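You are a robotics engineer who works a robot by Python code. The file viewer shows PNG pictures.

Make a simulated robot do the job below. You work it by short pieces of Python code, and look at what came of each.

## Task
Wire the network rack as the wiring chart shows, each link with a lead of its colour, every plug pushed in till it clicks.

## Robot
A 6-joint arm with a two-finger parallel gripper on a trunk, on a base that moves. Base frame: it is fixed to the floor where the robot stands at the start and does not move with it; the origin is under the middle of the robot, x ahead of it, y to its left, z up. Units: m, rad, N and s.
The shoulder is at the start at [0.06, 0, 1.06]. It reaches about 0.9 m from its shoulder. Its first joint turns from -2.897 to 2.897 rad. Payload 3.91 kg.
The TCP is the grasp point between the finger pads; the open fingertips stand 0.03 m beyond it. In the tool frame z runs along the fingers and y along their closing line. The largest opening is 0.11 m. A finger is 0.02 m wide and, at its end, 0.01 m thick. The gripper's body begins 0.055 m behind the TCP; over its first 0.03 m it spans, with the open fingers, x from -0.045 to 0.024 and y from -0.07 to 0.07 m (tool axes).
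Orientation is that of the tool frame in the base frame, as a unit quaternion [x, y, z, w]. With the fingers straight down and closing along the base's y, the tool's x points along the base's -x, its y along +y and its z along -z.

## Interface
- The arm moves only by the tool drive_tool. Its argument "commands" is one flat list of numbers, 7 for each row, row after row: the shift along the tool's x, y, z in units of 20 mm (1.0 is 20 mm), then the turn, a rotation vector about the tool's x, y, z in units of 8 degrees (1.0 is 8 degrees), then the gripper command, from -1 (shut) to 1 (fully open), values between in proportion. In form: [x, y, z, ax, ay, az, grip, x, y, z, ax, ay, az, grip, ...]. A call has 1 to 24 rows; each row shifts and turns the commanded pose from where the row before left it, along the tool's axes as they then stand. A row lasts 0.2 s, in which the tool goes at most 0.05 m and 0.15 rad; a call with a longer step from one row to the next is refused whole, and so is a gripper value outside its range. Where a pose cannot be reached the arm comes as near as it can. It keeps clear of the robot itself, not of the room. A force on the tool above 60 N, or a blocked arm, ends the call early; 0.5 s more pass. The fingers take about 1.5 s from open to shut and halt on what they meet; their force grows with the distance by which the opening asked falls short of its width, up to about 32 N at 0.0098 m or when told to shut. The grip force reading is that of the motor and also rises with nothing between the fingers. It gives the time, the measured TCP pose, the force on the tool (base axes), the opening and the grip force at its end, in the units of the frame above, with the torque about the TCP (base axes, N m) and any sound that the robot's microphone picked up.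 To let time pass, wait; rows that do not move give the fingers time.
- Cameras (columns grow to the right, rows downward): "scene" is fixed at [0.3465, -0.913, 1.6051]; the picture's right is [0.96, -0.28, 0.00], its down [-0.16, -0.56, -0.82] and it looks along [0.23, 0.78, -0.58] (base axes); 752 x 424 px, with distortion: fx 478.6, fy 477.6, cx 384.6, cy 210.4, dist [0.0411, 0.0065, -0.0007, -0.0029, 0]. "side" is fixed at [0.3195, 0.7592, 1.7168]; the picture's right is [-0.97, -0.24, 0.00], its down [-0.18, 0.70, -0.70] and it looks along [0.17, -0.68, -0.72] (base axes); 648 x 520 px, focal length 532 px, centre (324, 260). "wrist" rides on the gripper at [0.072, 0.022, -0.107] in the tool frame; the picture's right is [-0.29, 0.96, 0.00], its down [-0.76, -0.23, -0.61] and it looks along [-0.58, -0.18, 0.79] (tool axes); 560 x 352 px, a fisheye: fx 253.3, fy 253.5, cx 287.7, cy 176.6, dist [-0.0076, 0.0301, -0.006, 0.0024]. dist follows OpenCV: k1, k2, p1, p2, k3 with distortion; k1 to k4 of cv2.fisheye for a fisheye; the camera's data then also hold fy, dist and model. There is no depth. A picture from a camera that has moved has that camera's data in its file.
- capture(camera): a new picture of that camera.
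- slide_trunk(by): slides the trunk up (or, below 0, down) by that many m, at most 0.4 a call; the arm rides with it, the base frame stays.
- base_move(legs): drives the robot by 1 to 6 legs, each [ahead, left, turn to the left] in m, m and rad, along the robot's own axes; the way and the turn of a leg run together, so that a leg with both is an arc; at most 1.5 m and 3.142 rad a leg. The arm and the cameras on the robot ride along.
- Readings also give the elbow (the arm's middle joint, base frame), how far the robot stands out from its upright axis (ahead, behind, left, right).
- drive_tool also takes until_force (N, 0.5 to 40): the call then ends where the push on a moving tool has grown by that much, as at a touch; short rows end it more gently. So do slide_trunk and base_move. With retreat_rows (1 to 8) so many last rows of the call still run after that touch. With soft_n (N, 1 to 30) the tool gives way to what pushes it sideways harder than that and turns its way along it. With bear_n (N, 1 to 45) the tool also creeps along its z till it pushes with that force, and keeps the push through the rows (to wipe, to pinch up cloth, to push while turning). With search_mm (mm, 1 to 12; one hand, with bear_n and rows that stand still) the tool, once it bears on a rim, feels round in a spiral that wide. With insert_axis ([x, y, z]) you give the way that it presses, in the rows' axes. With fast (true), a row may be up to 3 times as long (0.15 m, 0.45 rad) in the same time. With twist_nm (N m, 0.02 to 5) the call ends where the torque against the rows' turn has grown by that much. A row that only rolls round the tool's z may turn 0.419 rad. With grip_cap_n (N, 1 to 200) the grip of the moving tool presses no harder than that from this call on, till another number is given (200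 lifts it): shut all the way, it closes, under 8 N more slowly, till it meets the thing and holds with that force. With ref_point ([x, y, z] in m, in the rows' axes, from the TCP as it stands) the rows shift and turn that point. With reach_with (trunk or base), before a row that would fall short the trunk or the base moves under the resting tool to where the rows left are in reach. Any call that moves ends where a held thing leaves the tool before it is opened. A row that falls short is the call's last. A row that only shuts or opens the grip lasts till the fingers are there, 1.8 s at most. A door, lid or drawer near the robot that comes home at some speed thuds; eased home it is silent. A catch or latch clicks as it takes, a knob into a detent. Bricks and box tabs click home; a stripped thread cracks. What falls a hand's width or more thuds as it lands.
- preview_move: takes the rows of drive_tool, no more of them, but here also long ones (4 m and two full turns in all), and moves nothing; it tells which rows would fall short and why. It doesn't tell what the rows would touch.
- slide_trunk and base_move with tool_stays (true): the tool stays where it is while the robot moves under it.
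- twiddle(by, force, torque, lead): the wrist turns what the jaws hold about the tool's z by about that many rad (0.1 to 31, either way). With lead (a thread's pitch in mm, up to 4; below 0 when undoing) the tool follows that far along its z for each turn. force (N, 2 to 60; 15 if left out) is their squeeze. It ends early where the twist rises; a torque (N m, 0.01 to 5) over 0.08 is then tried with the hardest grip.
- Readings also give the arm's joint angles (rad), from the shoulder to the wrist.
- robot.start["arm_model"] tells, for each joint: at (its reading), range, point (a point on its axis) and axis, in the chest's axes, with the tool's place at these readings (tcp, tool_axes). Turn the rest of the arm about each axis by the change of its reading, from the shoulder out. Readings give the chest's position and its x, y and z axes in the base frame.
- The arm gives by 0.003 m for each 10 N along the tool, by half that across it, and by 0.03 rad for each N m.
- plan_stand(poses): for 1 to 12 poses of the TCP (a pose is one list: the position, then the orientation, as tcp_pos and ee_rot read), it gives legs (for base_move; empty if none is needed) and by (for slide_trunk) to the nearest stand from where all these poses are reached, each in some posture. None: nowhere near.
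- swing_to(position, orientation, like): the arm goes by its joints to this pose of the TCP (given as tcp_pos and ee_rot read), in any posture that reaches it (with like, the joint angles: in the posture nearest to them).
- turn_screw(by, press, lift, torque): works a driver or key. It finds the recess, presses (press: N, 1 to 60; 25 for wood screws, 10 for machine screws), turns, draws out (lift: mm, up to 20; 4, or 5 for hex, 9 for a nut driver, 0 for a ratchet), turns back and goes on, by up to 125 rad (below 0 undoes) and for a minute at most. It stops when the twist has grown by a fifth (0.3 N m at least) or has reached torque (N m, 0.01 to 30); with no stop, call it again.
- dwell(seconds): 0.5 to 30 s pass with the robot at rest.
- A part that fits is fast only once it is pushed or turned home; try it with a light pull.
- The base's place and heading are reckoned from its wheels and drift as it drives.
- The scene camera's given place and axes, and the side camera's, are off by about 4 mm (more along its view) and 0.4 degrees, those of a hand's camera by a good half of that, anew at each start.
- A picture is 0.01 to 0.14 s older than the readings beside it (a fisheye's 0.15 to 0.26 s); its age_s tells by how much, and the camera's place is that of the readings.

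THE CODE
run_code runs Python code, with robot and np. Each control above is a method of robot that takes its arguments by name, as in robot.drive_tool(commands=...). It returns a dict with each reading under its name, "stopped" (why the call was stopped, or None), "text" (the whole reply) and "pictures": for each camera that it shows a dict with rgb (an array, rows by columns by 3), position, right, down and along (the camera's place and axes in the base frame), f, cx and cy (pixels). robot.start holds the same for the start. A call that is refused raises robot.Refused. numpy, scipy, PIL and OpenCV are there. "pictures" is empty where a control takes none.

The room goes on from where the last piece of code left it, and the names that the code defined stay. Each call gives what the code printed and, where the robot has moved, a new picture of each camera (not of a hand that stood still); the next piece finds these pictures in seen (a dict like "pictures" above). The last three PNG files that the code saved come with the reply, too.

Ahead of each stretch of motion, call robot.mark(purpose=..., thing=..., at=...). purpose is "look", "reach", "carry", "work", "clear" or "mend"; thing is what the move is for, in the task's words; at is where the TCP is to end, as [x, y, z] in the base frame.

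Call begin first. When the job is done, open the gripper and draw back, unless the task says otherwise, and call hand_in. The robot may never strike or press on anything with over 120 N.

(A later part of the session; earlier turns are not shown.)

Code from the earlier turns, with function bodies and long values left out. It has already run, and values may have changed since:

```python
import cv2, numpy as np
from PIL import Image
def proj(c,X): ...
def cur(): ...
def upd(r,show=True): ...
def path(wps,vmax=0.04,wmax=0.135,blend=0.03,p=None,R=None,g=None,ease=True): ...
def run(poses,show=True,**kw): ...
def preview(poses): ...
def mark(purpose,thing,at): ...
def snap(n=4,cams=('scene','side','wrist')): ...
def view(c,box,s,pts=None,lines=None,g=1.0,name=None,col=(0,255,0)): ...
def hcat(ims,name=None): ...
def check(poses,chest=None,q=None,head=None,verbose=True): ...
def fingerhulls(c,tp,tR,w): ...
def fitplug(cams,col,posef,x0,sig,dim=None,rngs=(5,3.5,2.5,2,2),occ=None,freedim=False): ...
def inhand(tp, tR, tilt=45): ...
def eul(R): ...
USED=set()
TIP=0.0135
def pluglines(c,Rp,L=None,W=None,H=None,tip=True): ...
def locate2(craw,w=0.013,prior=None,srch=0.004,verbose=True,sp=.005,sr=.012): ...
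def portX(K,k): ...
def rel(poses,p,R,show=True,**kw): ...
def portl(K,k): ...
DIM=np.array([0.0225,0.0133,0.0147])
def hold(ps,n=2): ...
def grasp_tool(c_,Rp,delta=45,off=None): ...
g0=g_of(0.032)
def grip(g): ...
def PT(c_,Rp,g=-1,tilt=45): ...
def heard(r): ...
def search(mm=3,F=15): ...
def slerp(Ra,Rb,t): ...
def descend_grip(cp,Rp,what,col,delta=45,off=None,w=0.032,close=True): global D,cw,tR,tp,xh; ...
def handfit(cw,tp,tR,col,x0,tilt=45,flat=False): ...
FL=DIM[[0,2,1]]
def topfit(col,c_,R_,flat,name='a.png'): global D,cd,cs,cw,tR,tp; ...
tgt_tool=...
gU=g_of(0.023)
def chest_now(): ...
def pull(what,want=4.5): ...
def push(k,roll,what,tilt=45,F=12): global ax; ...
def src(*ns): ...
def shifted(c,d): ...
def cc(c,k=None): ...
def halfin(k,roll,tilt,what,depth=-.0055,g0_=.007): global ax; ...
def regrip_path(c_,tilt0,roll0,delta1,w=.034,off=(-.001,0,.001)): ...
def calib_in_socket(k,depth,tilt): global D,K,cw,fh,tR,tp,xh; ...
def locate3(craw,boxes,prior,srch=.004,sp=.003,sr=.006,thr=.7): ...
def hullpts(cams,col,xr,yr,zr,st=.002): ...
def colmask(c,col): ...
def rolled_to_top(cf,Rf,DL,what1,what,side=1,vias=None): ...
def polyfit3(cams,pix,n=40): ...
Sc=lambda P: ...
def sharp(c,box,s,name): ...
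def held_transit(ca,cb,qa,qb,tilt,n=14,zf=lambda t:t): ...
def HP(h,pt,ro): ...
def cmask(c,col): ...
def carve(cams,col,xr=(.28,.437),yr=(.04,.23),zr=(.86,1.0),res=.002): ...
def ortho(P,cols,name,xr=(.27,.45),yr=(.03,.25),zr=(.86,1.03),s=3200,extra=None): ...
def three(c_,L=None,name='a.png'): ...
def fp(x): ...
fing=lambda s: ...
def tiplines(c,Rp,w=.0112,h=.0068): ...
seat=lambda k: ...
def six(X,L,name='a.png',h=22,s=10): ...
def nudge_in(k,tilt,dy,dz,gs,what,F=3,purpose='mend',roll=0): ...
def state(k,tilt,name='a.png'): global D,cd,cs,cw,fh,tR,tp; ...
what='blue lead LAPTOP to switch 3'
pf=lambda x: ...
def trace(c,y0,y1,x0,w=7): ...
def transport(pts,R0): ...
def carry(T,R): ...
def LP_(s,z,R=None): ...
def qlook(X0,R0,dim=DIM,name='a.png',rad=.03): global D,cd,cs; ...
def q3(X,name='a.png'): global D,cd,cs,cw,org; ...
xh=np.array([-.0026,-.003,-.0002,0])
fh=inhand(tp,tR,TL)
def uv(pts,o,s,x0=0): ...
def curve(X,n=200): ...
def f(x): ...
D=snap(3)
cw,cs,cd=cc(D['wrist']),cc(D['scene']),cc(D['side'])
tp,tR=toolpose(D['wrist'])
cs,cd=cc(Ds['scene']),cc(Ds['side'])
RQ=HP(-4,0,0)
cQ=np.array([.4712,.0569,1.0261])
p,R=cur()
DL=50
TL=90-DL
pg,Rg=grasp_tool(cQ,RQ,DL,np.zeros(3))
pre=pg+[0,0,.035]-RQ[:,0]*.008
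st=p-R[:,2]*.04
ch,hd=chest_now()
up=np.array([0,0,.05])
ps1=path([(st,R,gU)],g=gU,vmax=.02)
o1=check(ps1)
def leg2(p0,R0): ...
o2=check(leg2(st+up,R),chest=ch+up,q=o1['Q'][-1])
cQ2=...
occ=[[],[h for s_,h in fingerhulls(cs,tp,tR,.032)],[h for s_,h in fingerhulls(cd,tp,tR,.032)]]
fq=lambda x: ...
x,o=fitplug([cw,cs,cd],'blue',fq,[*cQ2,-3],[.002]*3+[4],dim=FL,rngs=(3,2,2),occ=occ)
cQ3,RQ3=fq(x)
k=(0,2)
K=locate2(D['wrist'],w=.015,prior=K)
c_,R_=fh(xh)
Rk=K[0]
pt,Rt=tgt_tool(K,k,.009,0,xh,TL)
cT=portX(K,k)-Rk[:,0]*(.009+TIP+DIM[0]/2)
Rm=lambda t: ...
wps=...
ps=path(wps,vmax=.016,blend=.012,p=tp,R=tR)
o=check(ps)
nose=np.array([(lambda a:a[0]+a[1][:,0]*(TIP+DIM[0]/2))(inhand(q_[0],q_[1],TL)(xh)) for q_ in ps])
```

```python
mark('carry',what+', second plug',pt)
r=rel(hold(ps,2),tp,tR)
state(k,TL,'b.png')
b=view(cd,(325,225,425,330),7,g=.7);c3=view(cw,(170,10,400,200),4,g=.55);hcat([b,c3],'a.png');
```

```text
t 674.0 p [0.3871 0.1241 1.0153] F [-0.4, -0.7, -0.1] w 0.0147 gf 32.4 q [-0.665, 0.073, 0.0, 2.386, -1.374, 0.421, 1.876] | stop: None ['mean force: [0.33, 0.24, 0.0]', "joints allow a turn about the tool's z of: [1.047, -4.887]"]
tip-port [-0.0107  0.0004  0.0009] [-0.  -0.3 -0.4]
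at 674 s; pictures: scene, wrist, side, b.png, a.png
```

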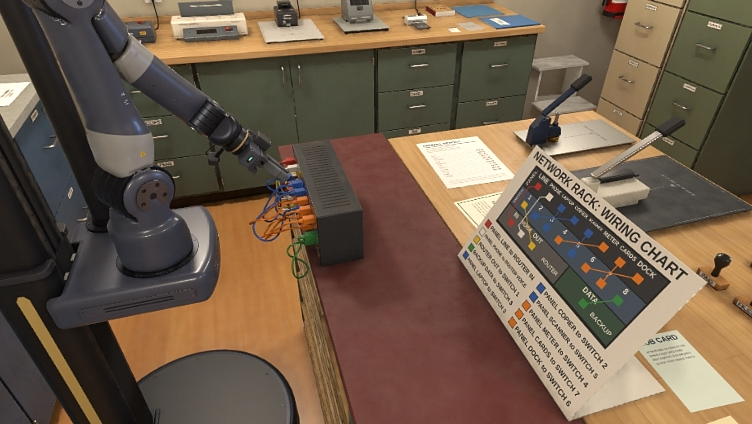

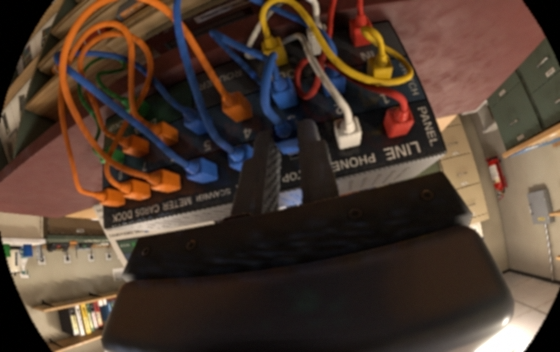

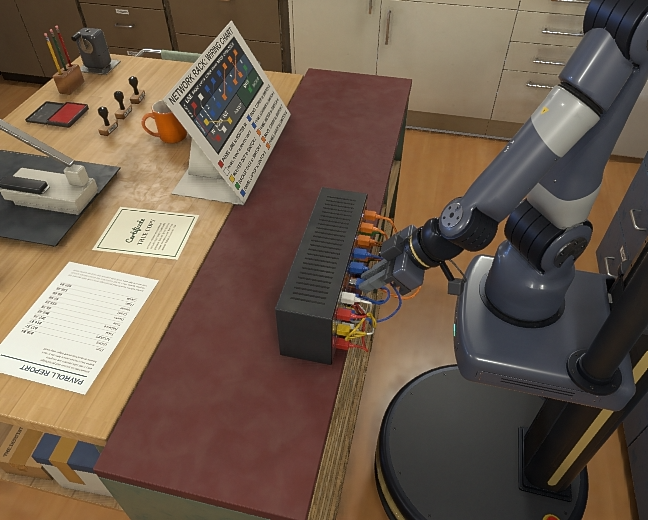

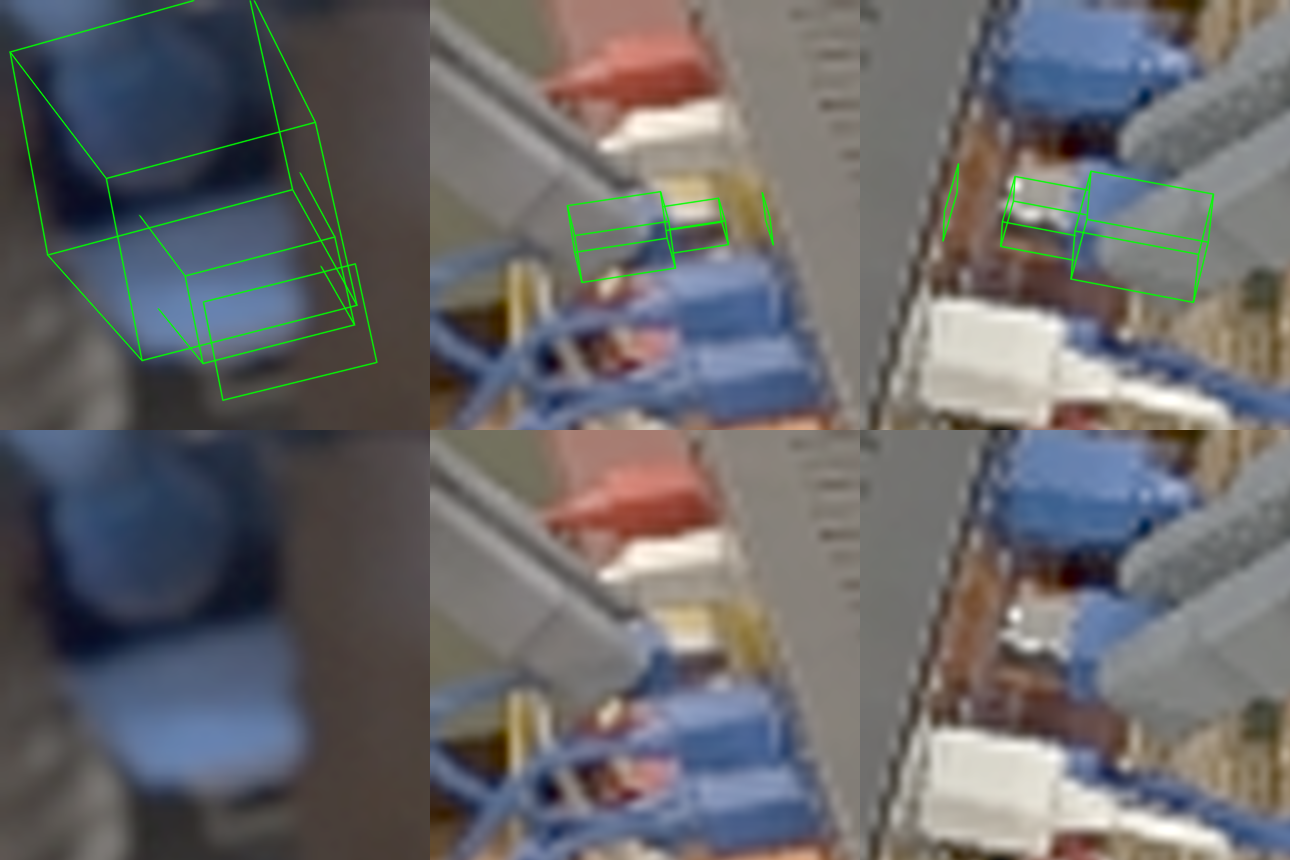

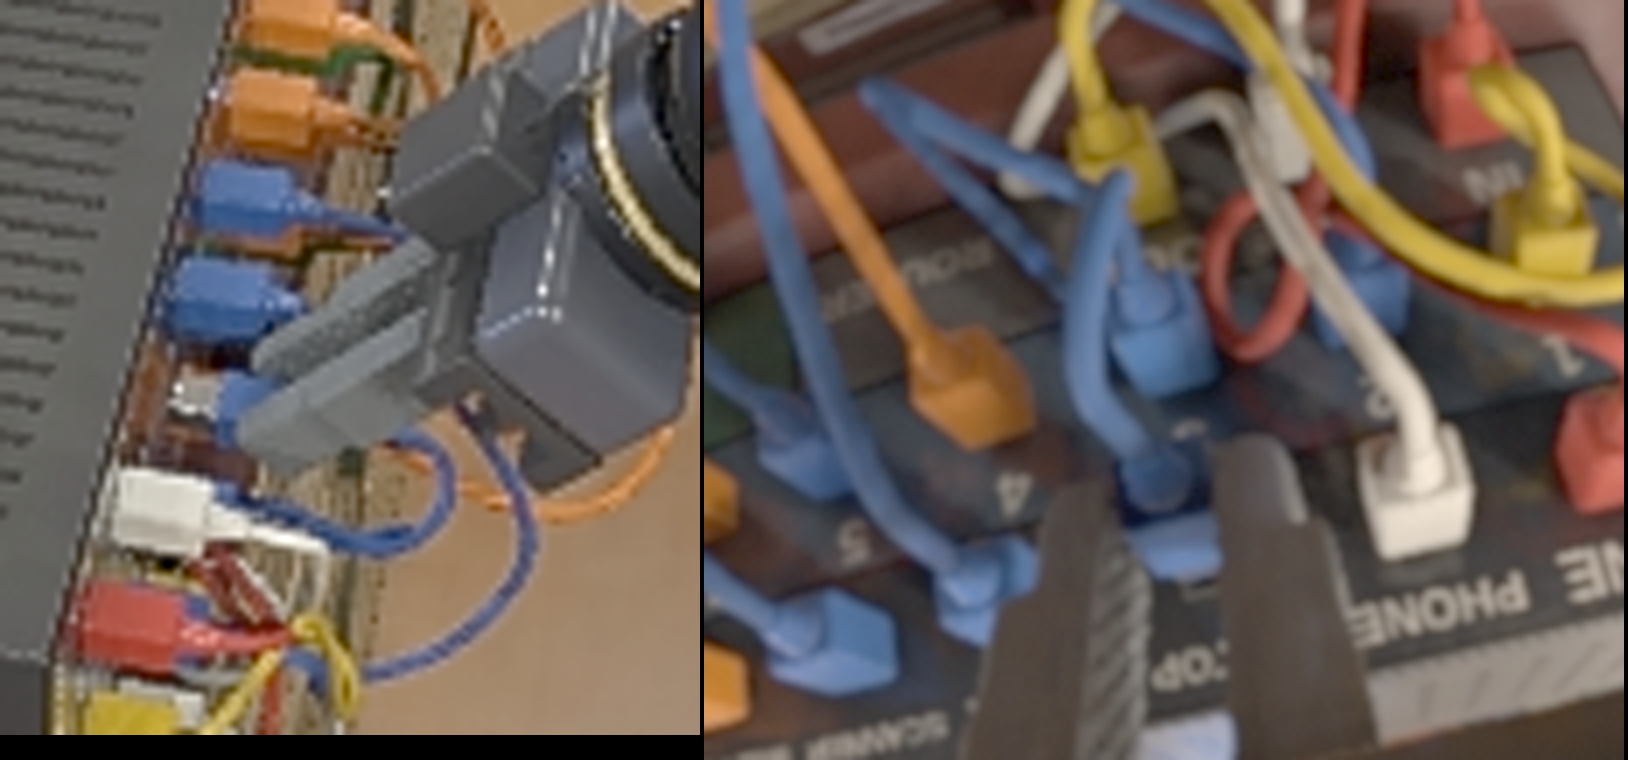

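```python
K0=K;K=locate2(D['wrist'],w=.015,prior=K0);print(portX(K,k),eul(K[0]))
xh1=handfit(cw,tp,tR,'blue',xh,TL,True)
c_,R_=fh(xh1);print('tip-port',K[0].T@(c_+R_[:,0]*(TIP+DIM[0]/2)-portX(K,k)),eul(K[0].T@R_))
u=proj(cw,c_)[0];L=pluglines(c_,R_,*FL,tip=False)+[portl(K,k)]
hcat([view(cw,(u[0]-30,u[1]-30,u[0]+35,u[1]+35),11,g=.45,lines=L),view(cw,(u[0]-30,u[1]-30,u[0]+35,u[1]+35),11,g=.45)],'a.png');
```

```text
patches 8 shift [-0.0009  0.0005 -0.0007] rot [0.0007 0.0092 0.0027] med px 0.07
[0.441  0.1242 0.9878] [1.6 0.2 0.1]
xh [-0.     -0.0013 -0.0002  0.    ] edge bias px -0.3 14
tip-port [-0.01   -0.0003  0.0016] [-0.2 -0.8 -0.5]
at 674 s; pictures: a.png
```

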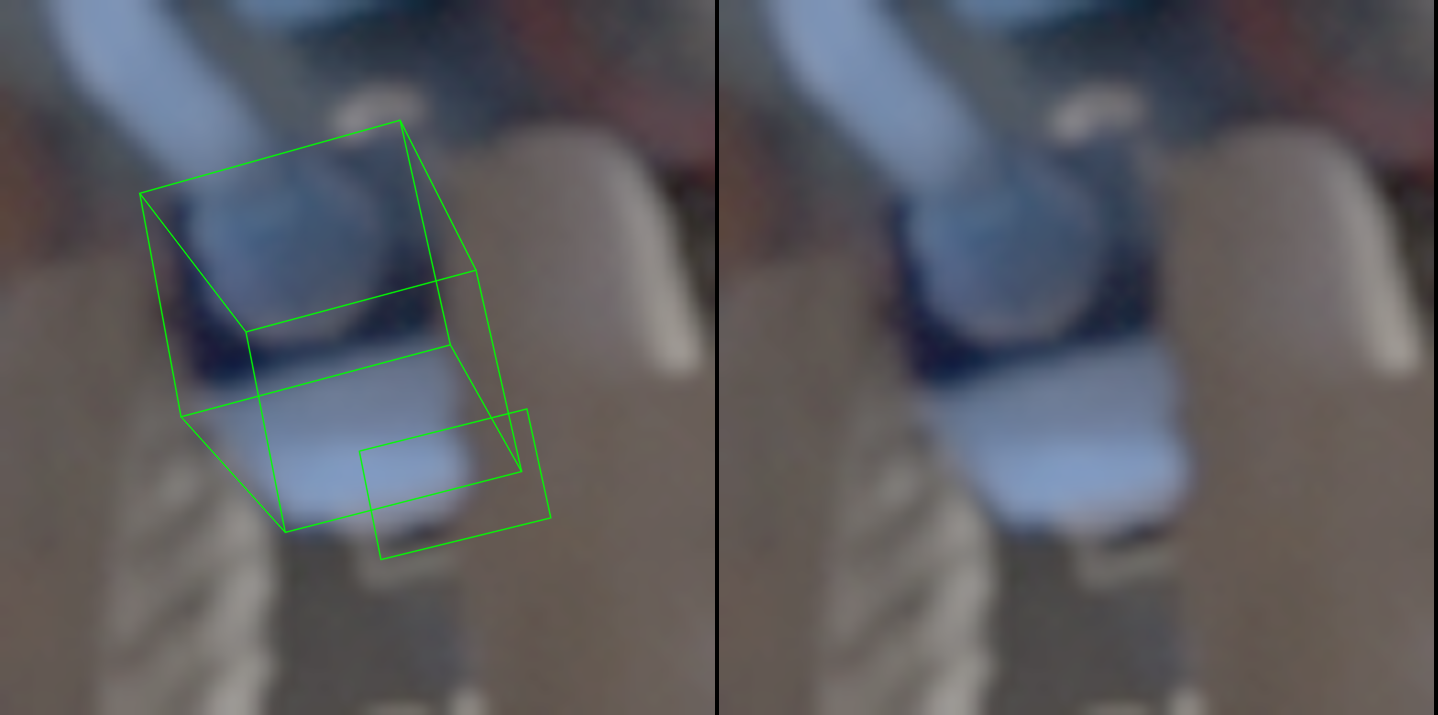

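```python
xh=xh1
r,sh=push(k,0,what,TL)
if heard(r):
    fpl=pull(what)
    if fpl>2: USED.add(k);print('HELD',len(USED))
state(k,TL,'b.png')
```

```text
t 675.9 p [0.3957 0.1239 1.0131] F [-0.4, 0.5, 2.7] w 0.0147 gf 32.1 q [-0.618, 0.089, 0.0, 2.365, -1.368, 0.377, 1.834] | stop: stopped in row 7: the force on the tool changed by as much as was asked; the commanded pose now lies on the row's line, as far along as the tool got ["joints allow a turn about the tool's z of: [1.222, -4.712]", "stopped in row 7: the force on the tool changed by as much as was asked; the commanded pose now lies on the row's line, as far along as the tool got"]
short of home 0.0149 [0.01, -0.06, 0.03]
tip-port [-0.0005 -0.0001  0.0011] [ 0.3 -0.2  0.1]
at 676 s; pictures: scene, wrist, side, b.png
```

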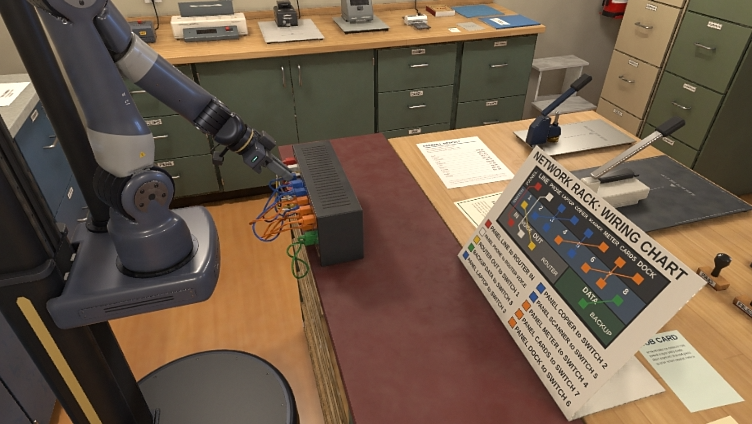

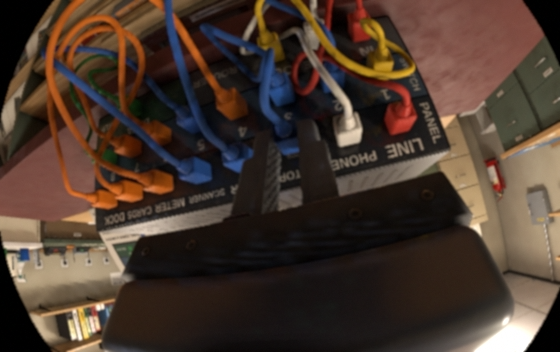

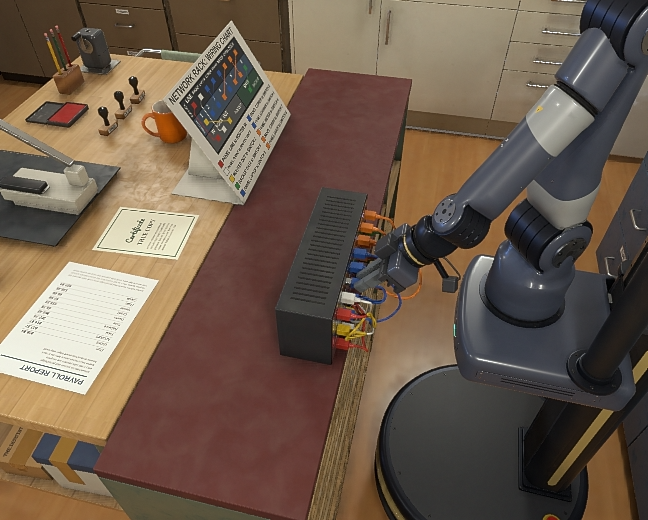

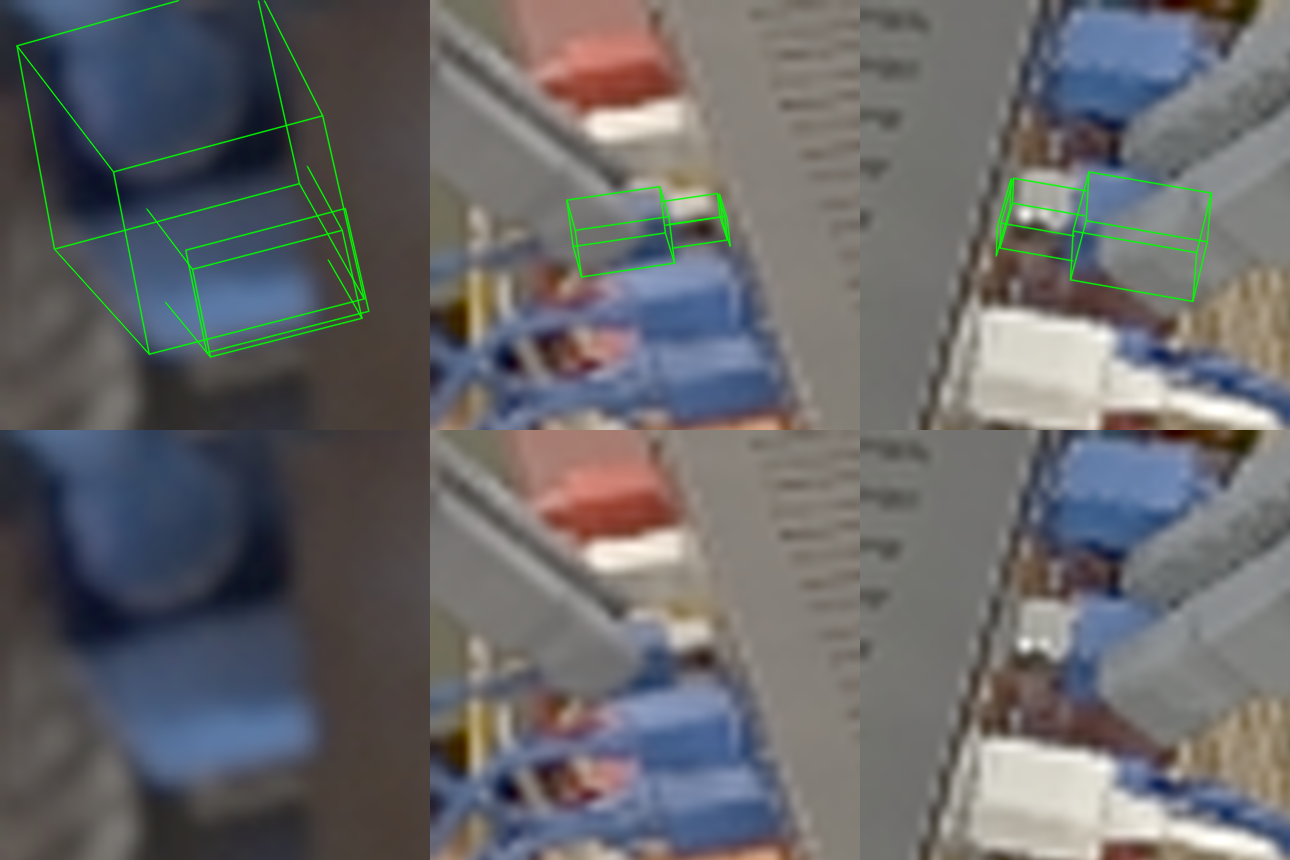

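```python
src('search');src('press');print(TIP);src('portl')
K1=locate2(D['wrist'],w=.015,prior=K);print(portX(K1,k),eul(K1[0]))
xh1=handfit(cw,tp,tR,'blue',xh,TL,True)
c_,R_=fh(xh1);print('tip-port',K1[0].T@(c_+R_[:,0]*(TIP+DIM[0]/2)-portX(K1,k)),eul(K1[0].T@R_))
print([robot.capture(camera='side')['contact_force'] for i in range(4)])
u=proj(cw,c_)[0];L=pluglines(c_,R_,*FL,tip=False)+[portl(K1,k)]
hcat([view(cw,(u[0]-30,u[1]-30,u[0]+35,u[1]+35),11,g=.45,lines=L),view(cw,(u[0]-30,u[1]-30,u[0]+35,u[1]+35),11,g=.45)],'a.png');
```

```text
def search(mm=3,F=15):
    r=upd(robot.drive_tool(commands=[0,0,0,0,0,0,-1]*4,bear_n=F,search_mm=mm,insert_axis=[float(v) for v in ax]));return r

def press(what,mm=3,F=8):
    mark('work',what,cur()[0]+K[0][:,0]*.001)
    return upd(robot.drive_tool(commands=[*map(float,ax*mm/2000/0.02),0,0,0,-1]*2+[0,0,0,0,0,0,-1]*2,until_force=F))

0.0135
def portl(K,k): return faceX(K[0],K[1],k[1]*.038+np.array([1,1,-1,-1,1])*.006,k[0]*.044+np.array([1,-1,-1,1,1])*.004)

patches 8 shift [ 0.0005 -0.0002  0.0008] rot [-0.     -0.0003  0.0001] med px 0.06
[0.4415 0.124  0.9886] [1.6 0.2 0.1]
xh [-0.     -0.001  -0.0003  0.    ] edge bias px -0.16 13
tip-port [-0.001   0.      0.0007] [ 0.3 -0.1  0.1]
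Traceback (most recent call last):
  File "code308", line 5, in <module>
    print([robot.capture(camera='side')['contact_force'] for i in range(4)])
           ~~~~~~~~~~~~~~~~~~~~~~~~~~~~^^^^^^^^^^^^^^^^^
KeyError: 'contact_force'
at 676 s; pictures: none, as the robot has not moved
```

```python
mark('work',what,tgt_tool(K1,k,-TIP+.002,0,xh,TL)[0])
p0=cur()[0]
r=search();print(cur()[0]-p0)
if heard(r):
    fpl=pull(what)
    if fpl>2: USED.add(k);print('HELD',len(USED))
K=K1;state(k,TL,'b.png')
```

```text
t 679.7 p [0.4084 0.124  1.0157] F [-3.3, 0.4, 0.6] w 0.0147 gf 31.9 q [-0.56, 0.099, 0.0, 2.299, -1.056, 0.356, 1.485] | stop: stopped in row 4: it sank and bears again, or is held from two sides; the commanded pose is now the measured one ['mean force: [-6.41, -0.14, 2.22]', "joints allow a turn about the tool's z of: [1.571, -4.538]", 'the tool went since the first touch: [0.0102, 0.0003, 0.0027]', 'heard: snap', 'stopped in row 4: it sank and bears again, or is held from two sides; the commanded pose is now the measured one']
[0.0127 0.0001 0.0026]
pull 0.0046 F [ 4.83  1.39 -0.84] moved [-0.0002 -0.0001 -0.0002] [] None
HELD 20
tip-port [ 0.009  -0.0001 -0.0007] [0.2 3.2 0.3]
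at 681 s; pictures: scene, wrist, side, b.png
```

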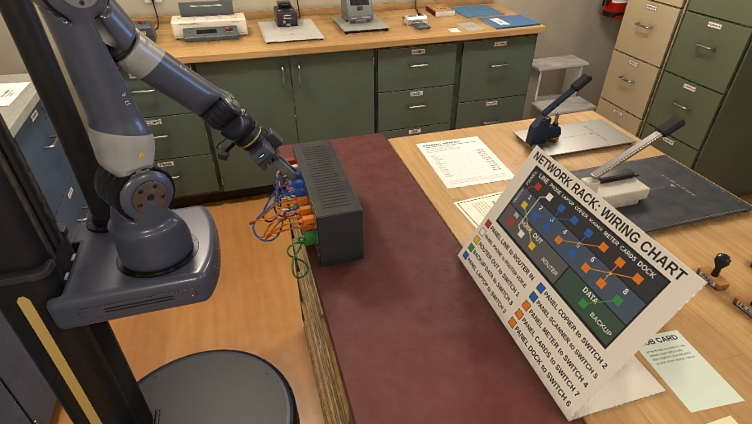

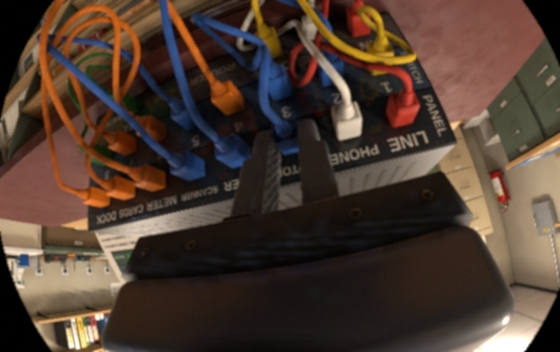

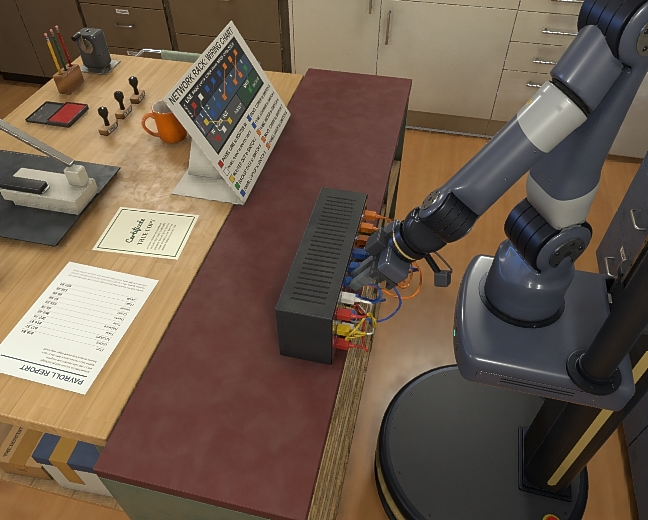

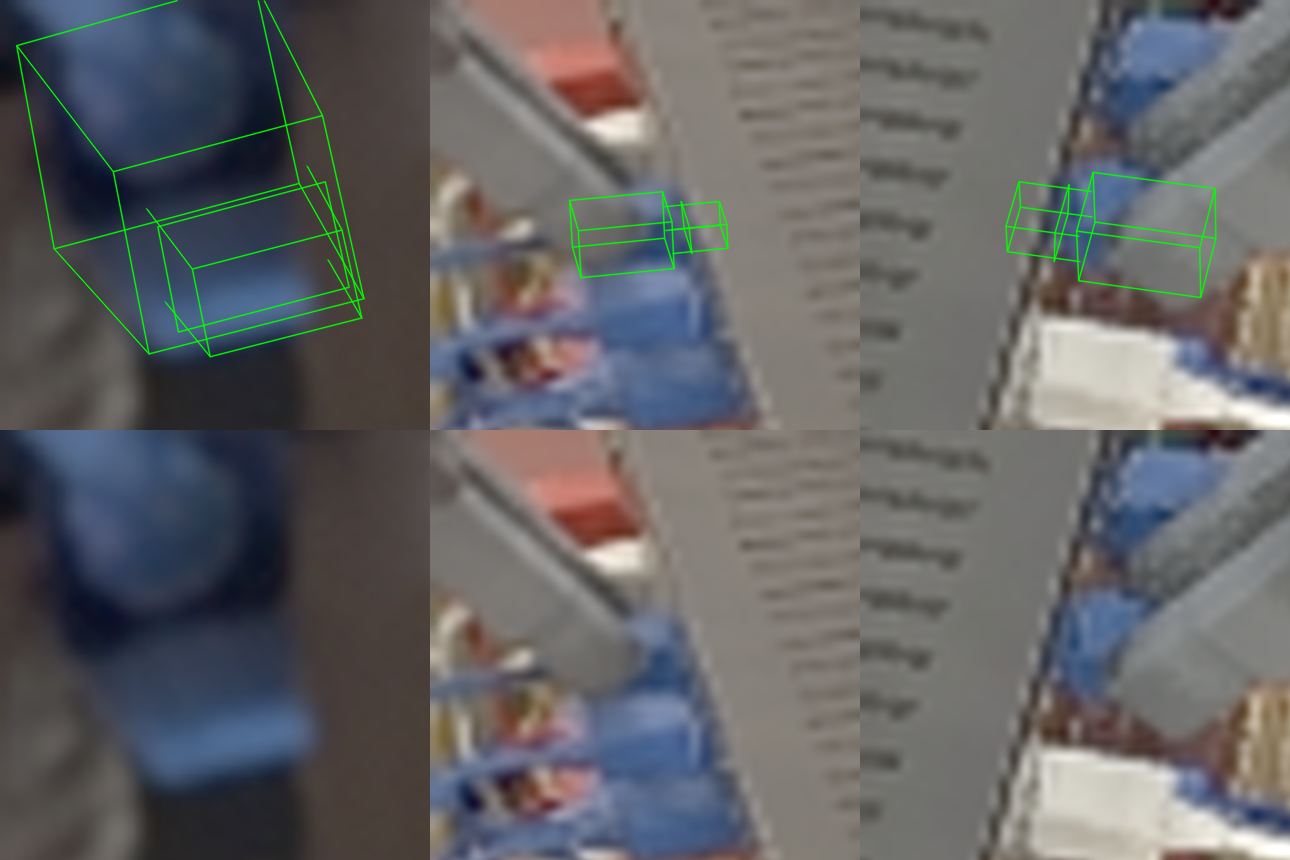

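```python
p,R=cur();st=p-R[:,2]*.05
for end,dl in(([.365,.12,1.09],53),([.37,.12,1.11],60),([.36,.12,1.10],65),([.35,.12,1.10],70)):
    Re=grasp_tool(np.zeros(3),K[0],dl)[1]
    ps=path([(st,R,gU),(np.array(end),Re,1.)],g=gU,vmax=.025,blend=.015);o=check(ps);preview(ps)
```

```text
{'n': 5, 'err': np.float64(0.0), 'elbx': np.float64(-0.028), 'step': array([0.04, 0.09, 0.02, 0.14, 0.09, 0.13]), 'marg': array([2.18, 1.23, 0.34, 1.88, 1.33, 1.58]), 'q': array([-0.69, -0.23,  2.27, -0.63,  0.68,  1.09]), 'minq5': np.float64(0.29), 'clr': {('rack', 'fing'): (0.012, 0)}}
5 every row is in reach
{'n': 6, 'err': np.float64(0.0), 'elbx': np.float64(-0.031), 'step': array([0.03, 0.09, 0.06, 0.16, 0.11, 0.17]), 'marg': array([2.23, 1.24, 0.34, 1.87, 1.2 , 1.58]), 'q': array([-0.6 , -0.23,  2.15, -0.39,  0.81,  0.8 ]), 'minq5': np.float64(0.29), 'clr': {('rack', 'fing'): (0.012, 0)}}
6 every row is in reach
{'n': 5, 'err': np.float64(0.0), 'elbx': np.float64(-0.027), 'step': array([0.04, 0.1 , 0.08, 0.23, 0.17, 0.23]), 'marg': array([2.23, 1.26, 0.34, 1.89, 1.15, 1.59]), 'q': array([-0.59, -0.21,  2.14, -0.3 ,  0.86,  0.73]), 'minq5': np.float64(0.29), 'clr': {('rack', 'fing'): (0.013, 0)}}
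5 every row is in reach
{'n': 6, 'err': np.float64(0.0), 'elbx': np.float64(-0.025), 'step': array([0.03, 0.09, 0.08, 0.23, 0.17, 0.24]), 'marg': array([2.23, 1.27, 0.34, 1.87, 1.07, 1.58]), 'q': array([-0.57, -0.2 ,  2.12, -0.22,  0.94,  0.66]), 'minq5': np.float64(0.29), 'clr': {('rack', 'fing'): (0.012, 0)}}
6 every row is in reach
at 681 s; pictures: scene, wrist, side
```

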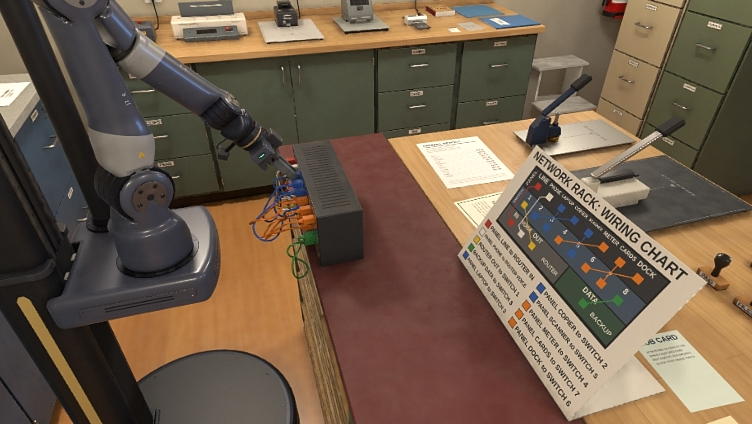

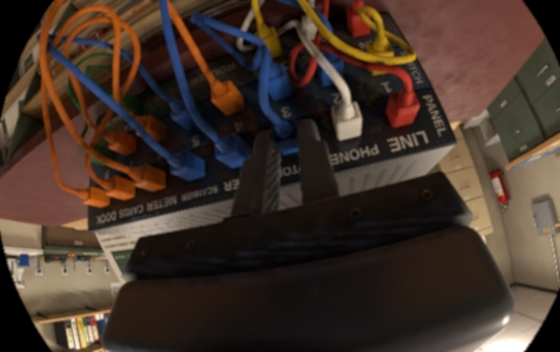

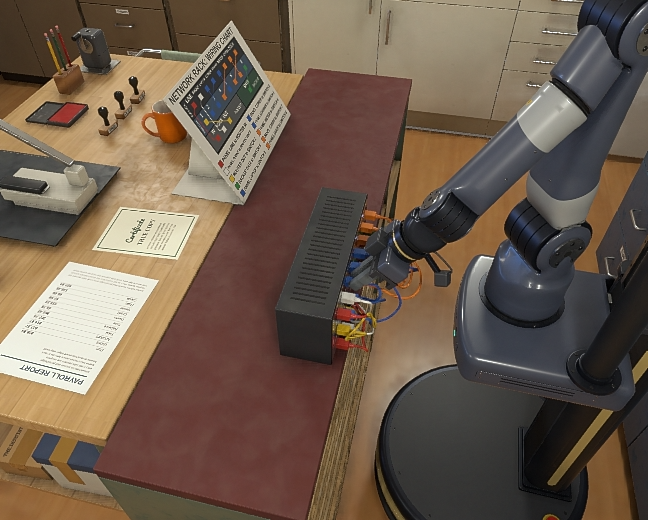

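```python
end=np.array([.36,.12,1.086]);Re=grasp_tool(np.zeros(3),K[0],63)[1];st=p-R[:,2]*.045
ps=path([(st,R,gU),(end,Re,1.)],g=gU,vmax=.022,blend=.012);o=check(ps)
if o['elbx']>-.024:
    mark('clear',what+', second plug',end);grip(gU);r=run(hold(ps,2))
D=snap(6);cw,cs,cd=cc(D['wrist']),cc(D['scene']),cc(D['side'])
im=view(cw,(70,0,490,200),3.6,g=.65);Image.fromarray(im[::-1,::-1]).save('a.png')
a=view(cs,(240,135,370,285),6,g=.75);b=view(cd,(305,185,435,370),5,g=.75);hcat([a,b],'b.png');
```

```text
{'n': 5, 'err': np.float64(0.0), 'elbx': np.float64(-0.022), 'step': array([0.03, 0.09, 0.06, 0.21, 0.15, 0.22]), 'marg': array([2.23, 1.27, 0.34, 1.87, 1.23, 1.58]), 'q': array([-0.61, -0.19,  2.19, -0.36,  0.78,  0.81]), 'minq5': np.float64(0.29), 'clr': {('rack', 'fing'): (0.012, 0)}}
t 681.9 p [0.4079 0.1239 1.0159] F [0.0, 0.4, 0.3] w 0.023 gf 0.1 q [-0.562, 0.096, 0.0, 2.306, -1.077, 0.353, 1.503] | stop: None ['mean force: [-0.07, 0.36, -0.23]', "joints allow a turn about the tool's z of: [1.571, -4.538]"]
t 683.6 p [0.3569 0.1187 1.0855] F [0.2, -0.1, 0.8] w 0.1101 gf 0.1 q [-0.602, -0.199, 0.0, 2.192, -0.349, 0.792, 0.792] | stop: None ['mean force: [-0.16, 0.36, 0.21]', "joints allow a turn about the tool's z of: [2.094, -3.665]"]
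at 684 s; pictures: scene, wrist, side, a.png, b.png
```

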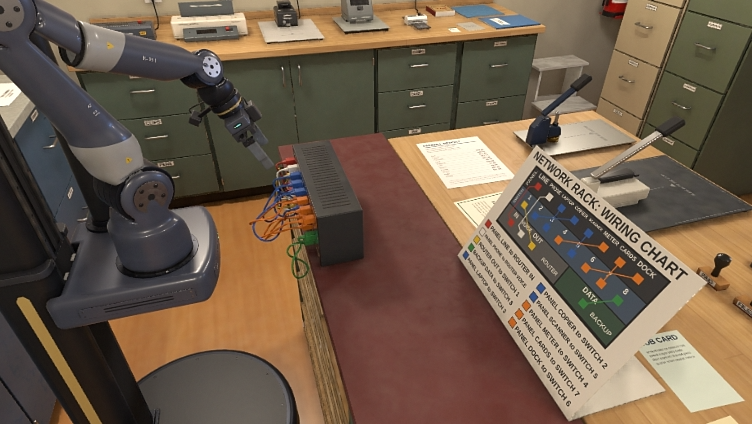

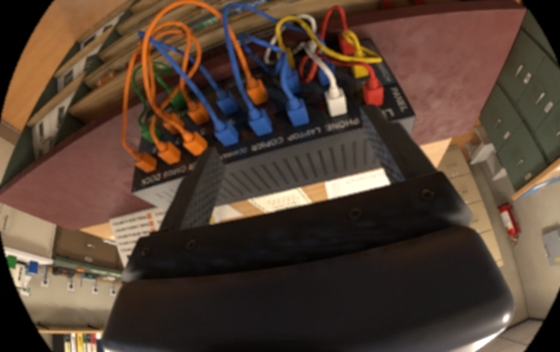

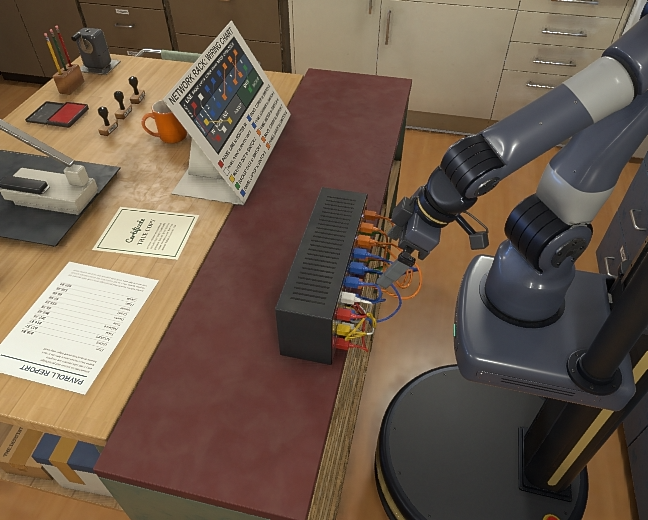

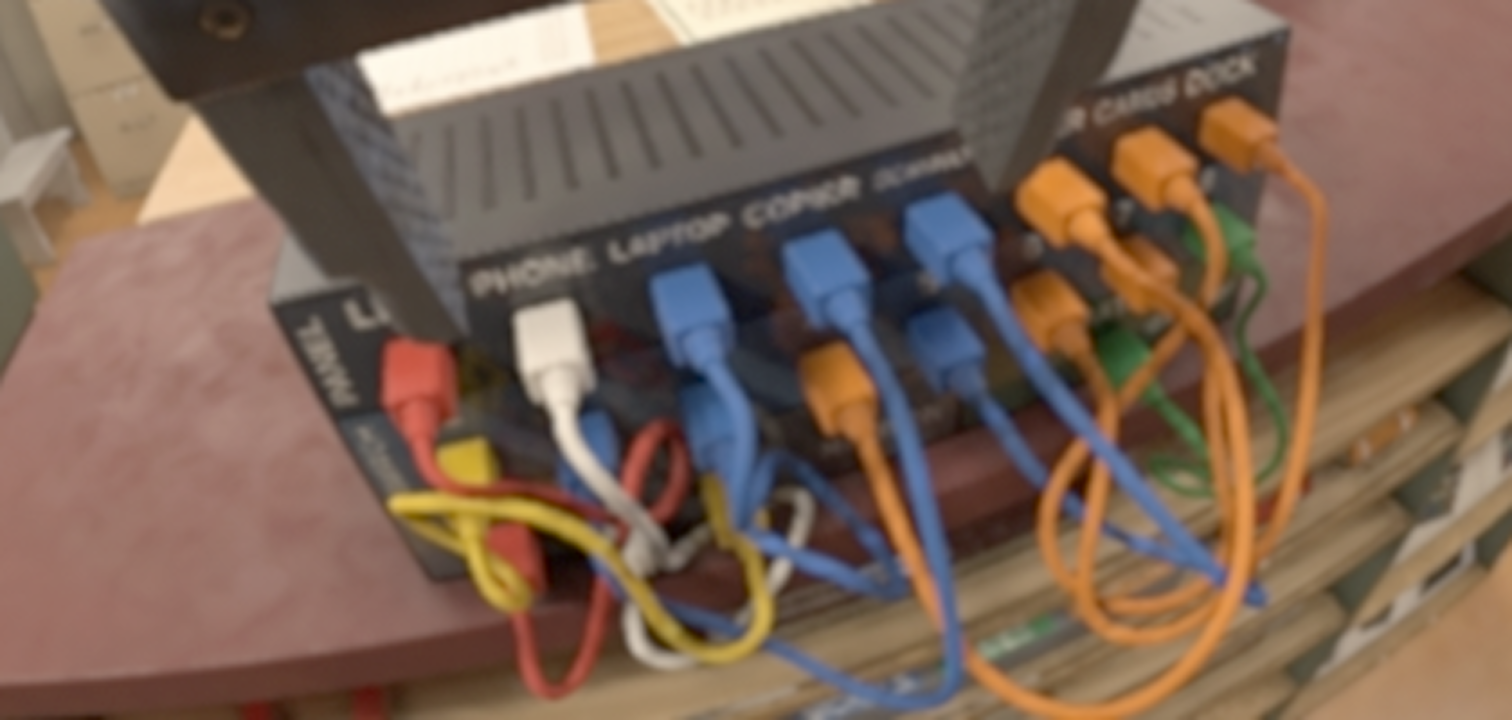

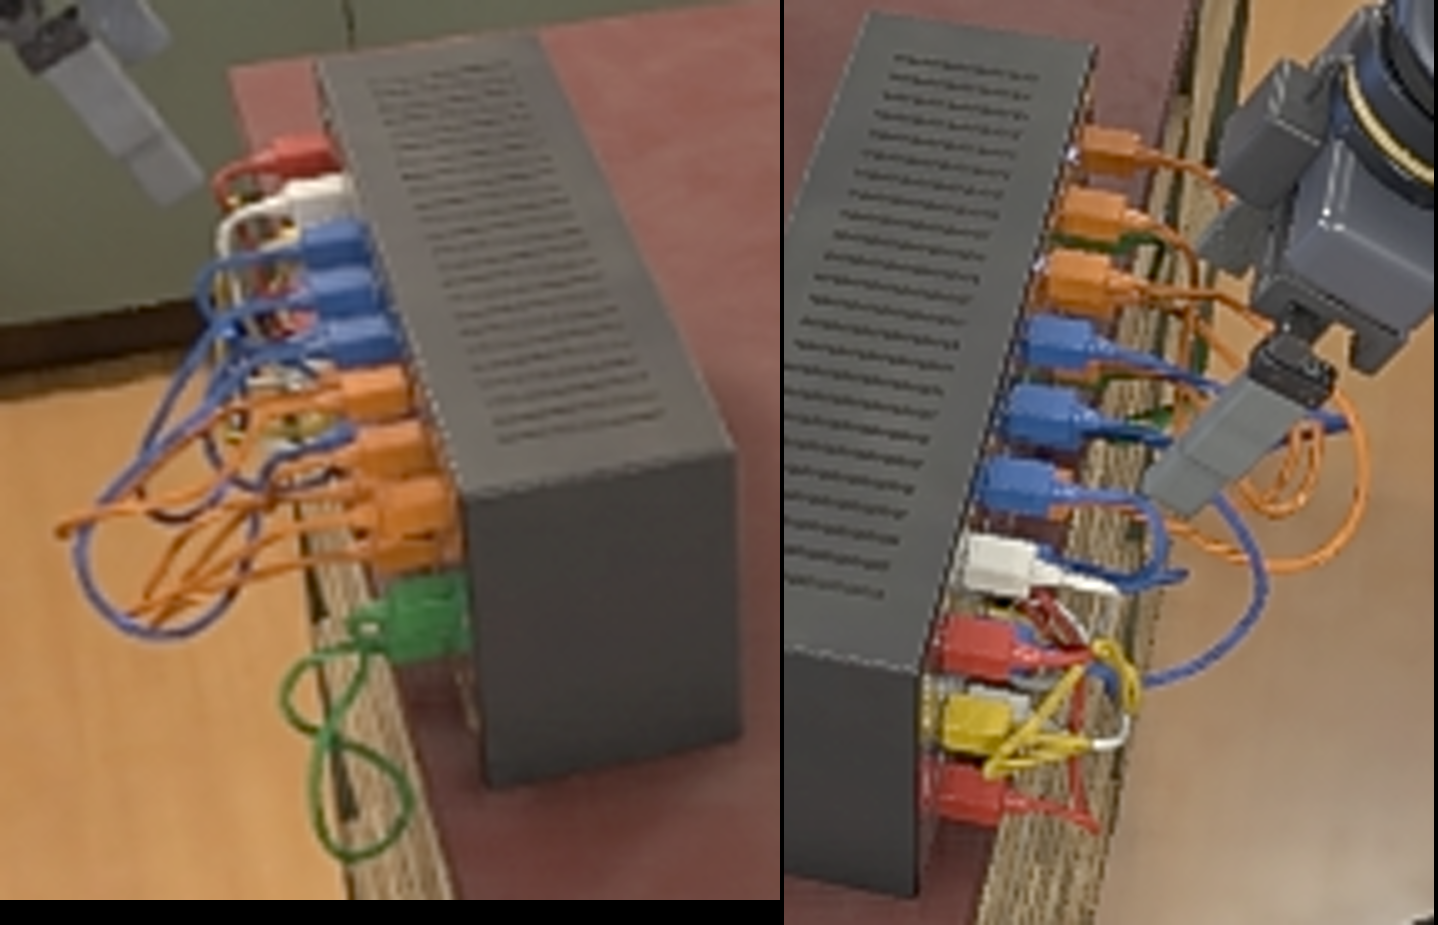

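```python
Ds=snap(12,('scene','side'))
src_=np.float32([[533,144],[746,214],[568,420],[457,255]]);W_,H_=1100,900
M=cv2.getPerspectiveTransform(src_,np.float32([[20,20],[W_-20,20],[W_-20,H_-20],[20,H_-20]]))
Image.fromarray(cv2.warpPerspective(np.clip(Ds['scene']['rgb'],0,255).astype(np.uint8),M,(W_,H_),flags=cv2.INTER_CUBIC)).save('a.png')
Kf=locate2(D['wrist'],w=.11,prior=K)
L=[]
for k_ in sorted(USED):
    c0=portX(Kf,k_)-Kf[0][:,0]*(DIM[0]/2+.003);L+=pluglines(c0,Kf[0],*FL,tip=False)
im=view(cw,(110,0,420,190),4.6,g=.65,lines=L)[::-1,::-1];Image.fromarray(im).save('b.png')
s0=robot.start['pictures'];u8=lambda a:np.clip(a,0,255).astype(np.uint8)
top=hcat([u8(s0['scene']['rgb']),u8(s0['side']['rgb'])]);bot=hcat([u8(Ds['scene']['rgb']),u8(Ds['side']['rgb'])]);Image.fromarray(np.vstack([top,bot])).save('c.png');print(sorted(USED))
```

```text
patches 3 shift [ 0.0011  0.0006 -0.0022] rot [ 0.012  -0.0003  0.004 ] med px 0.02
[(0, 0), (0, 1), (0, 2), (0, 3), (0, 4), (0, 5), (0, 6), (0, 7), (1, 0), (1, 1), (1, 2), (1, 3), (1, 4), (1, 5), (1, 6), (1, 7), (2, 0), (2, 1), (2, 2), (2, 6)]
at 684 s; pictures: a.png, b.png, c.png
```

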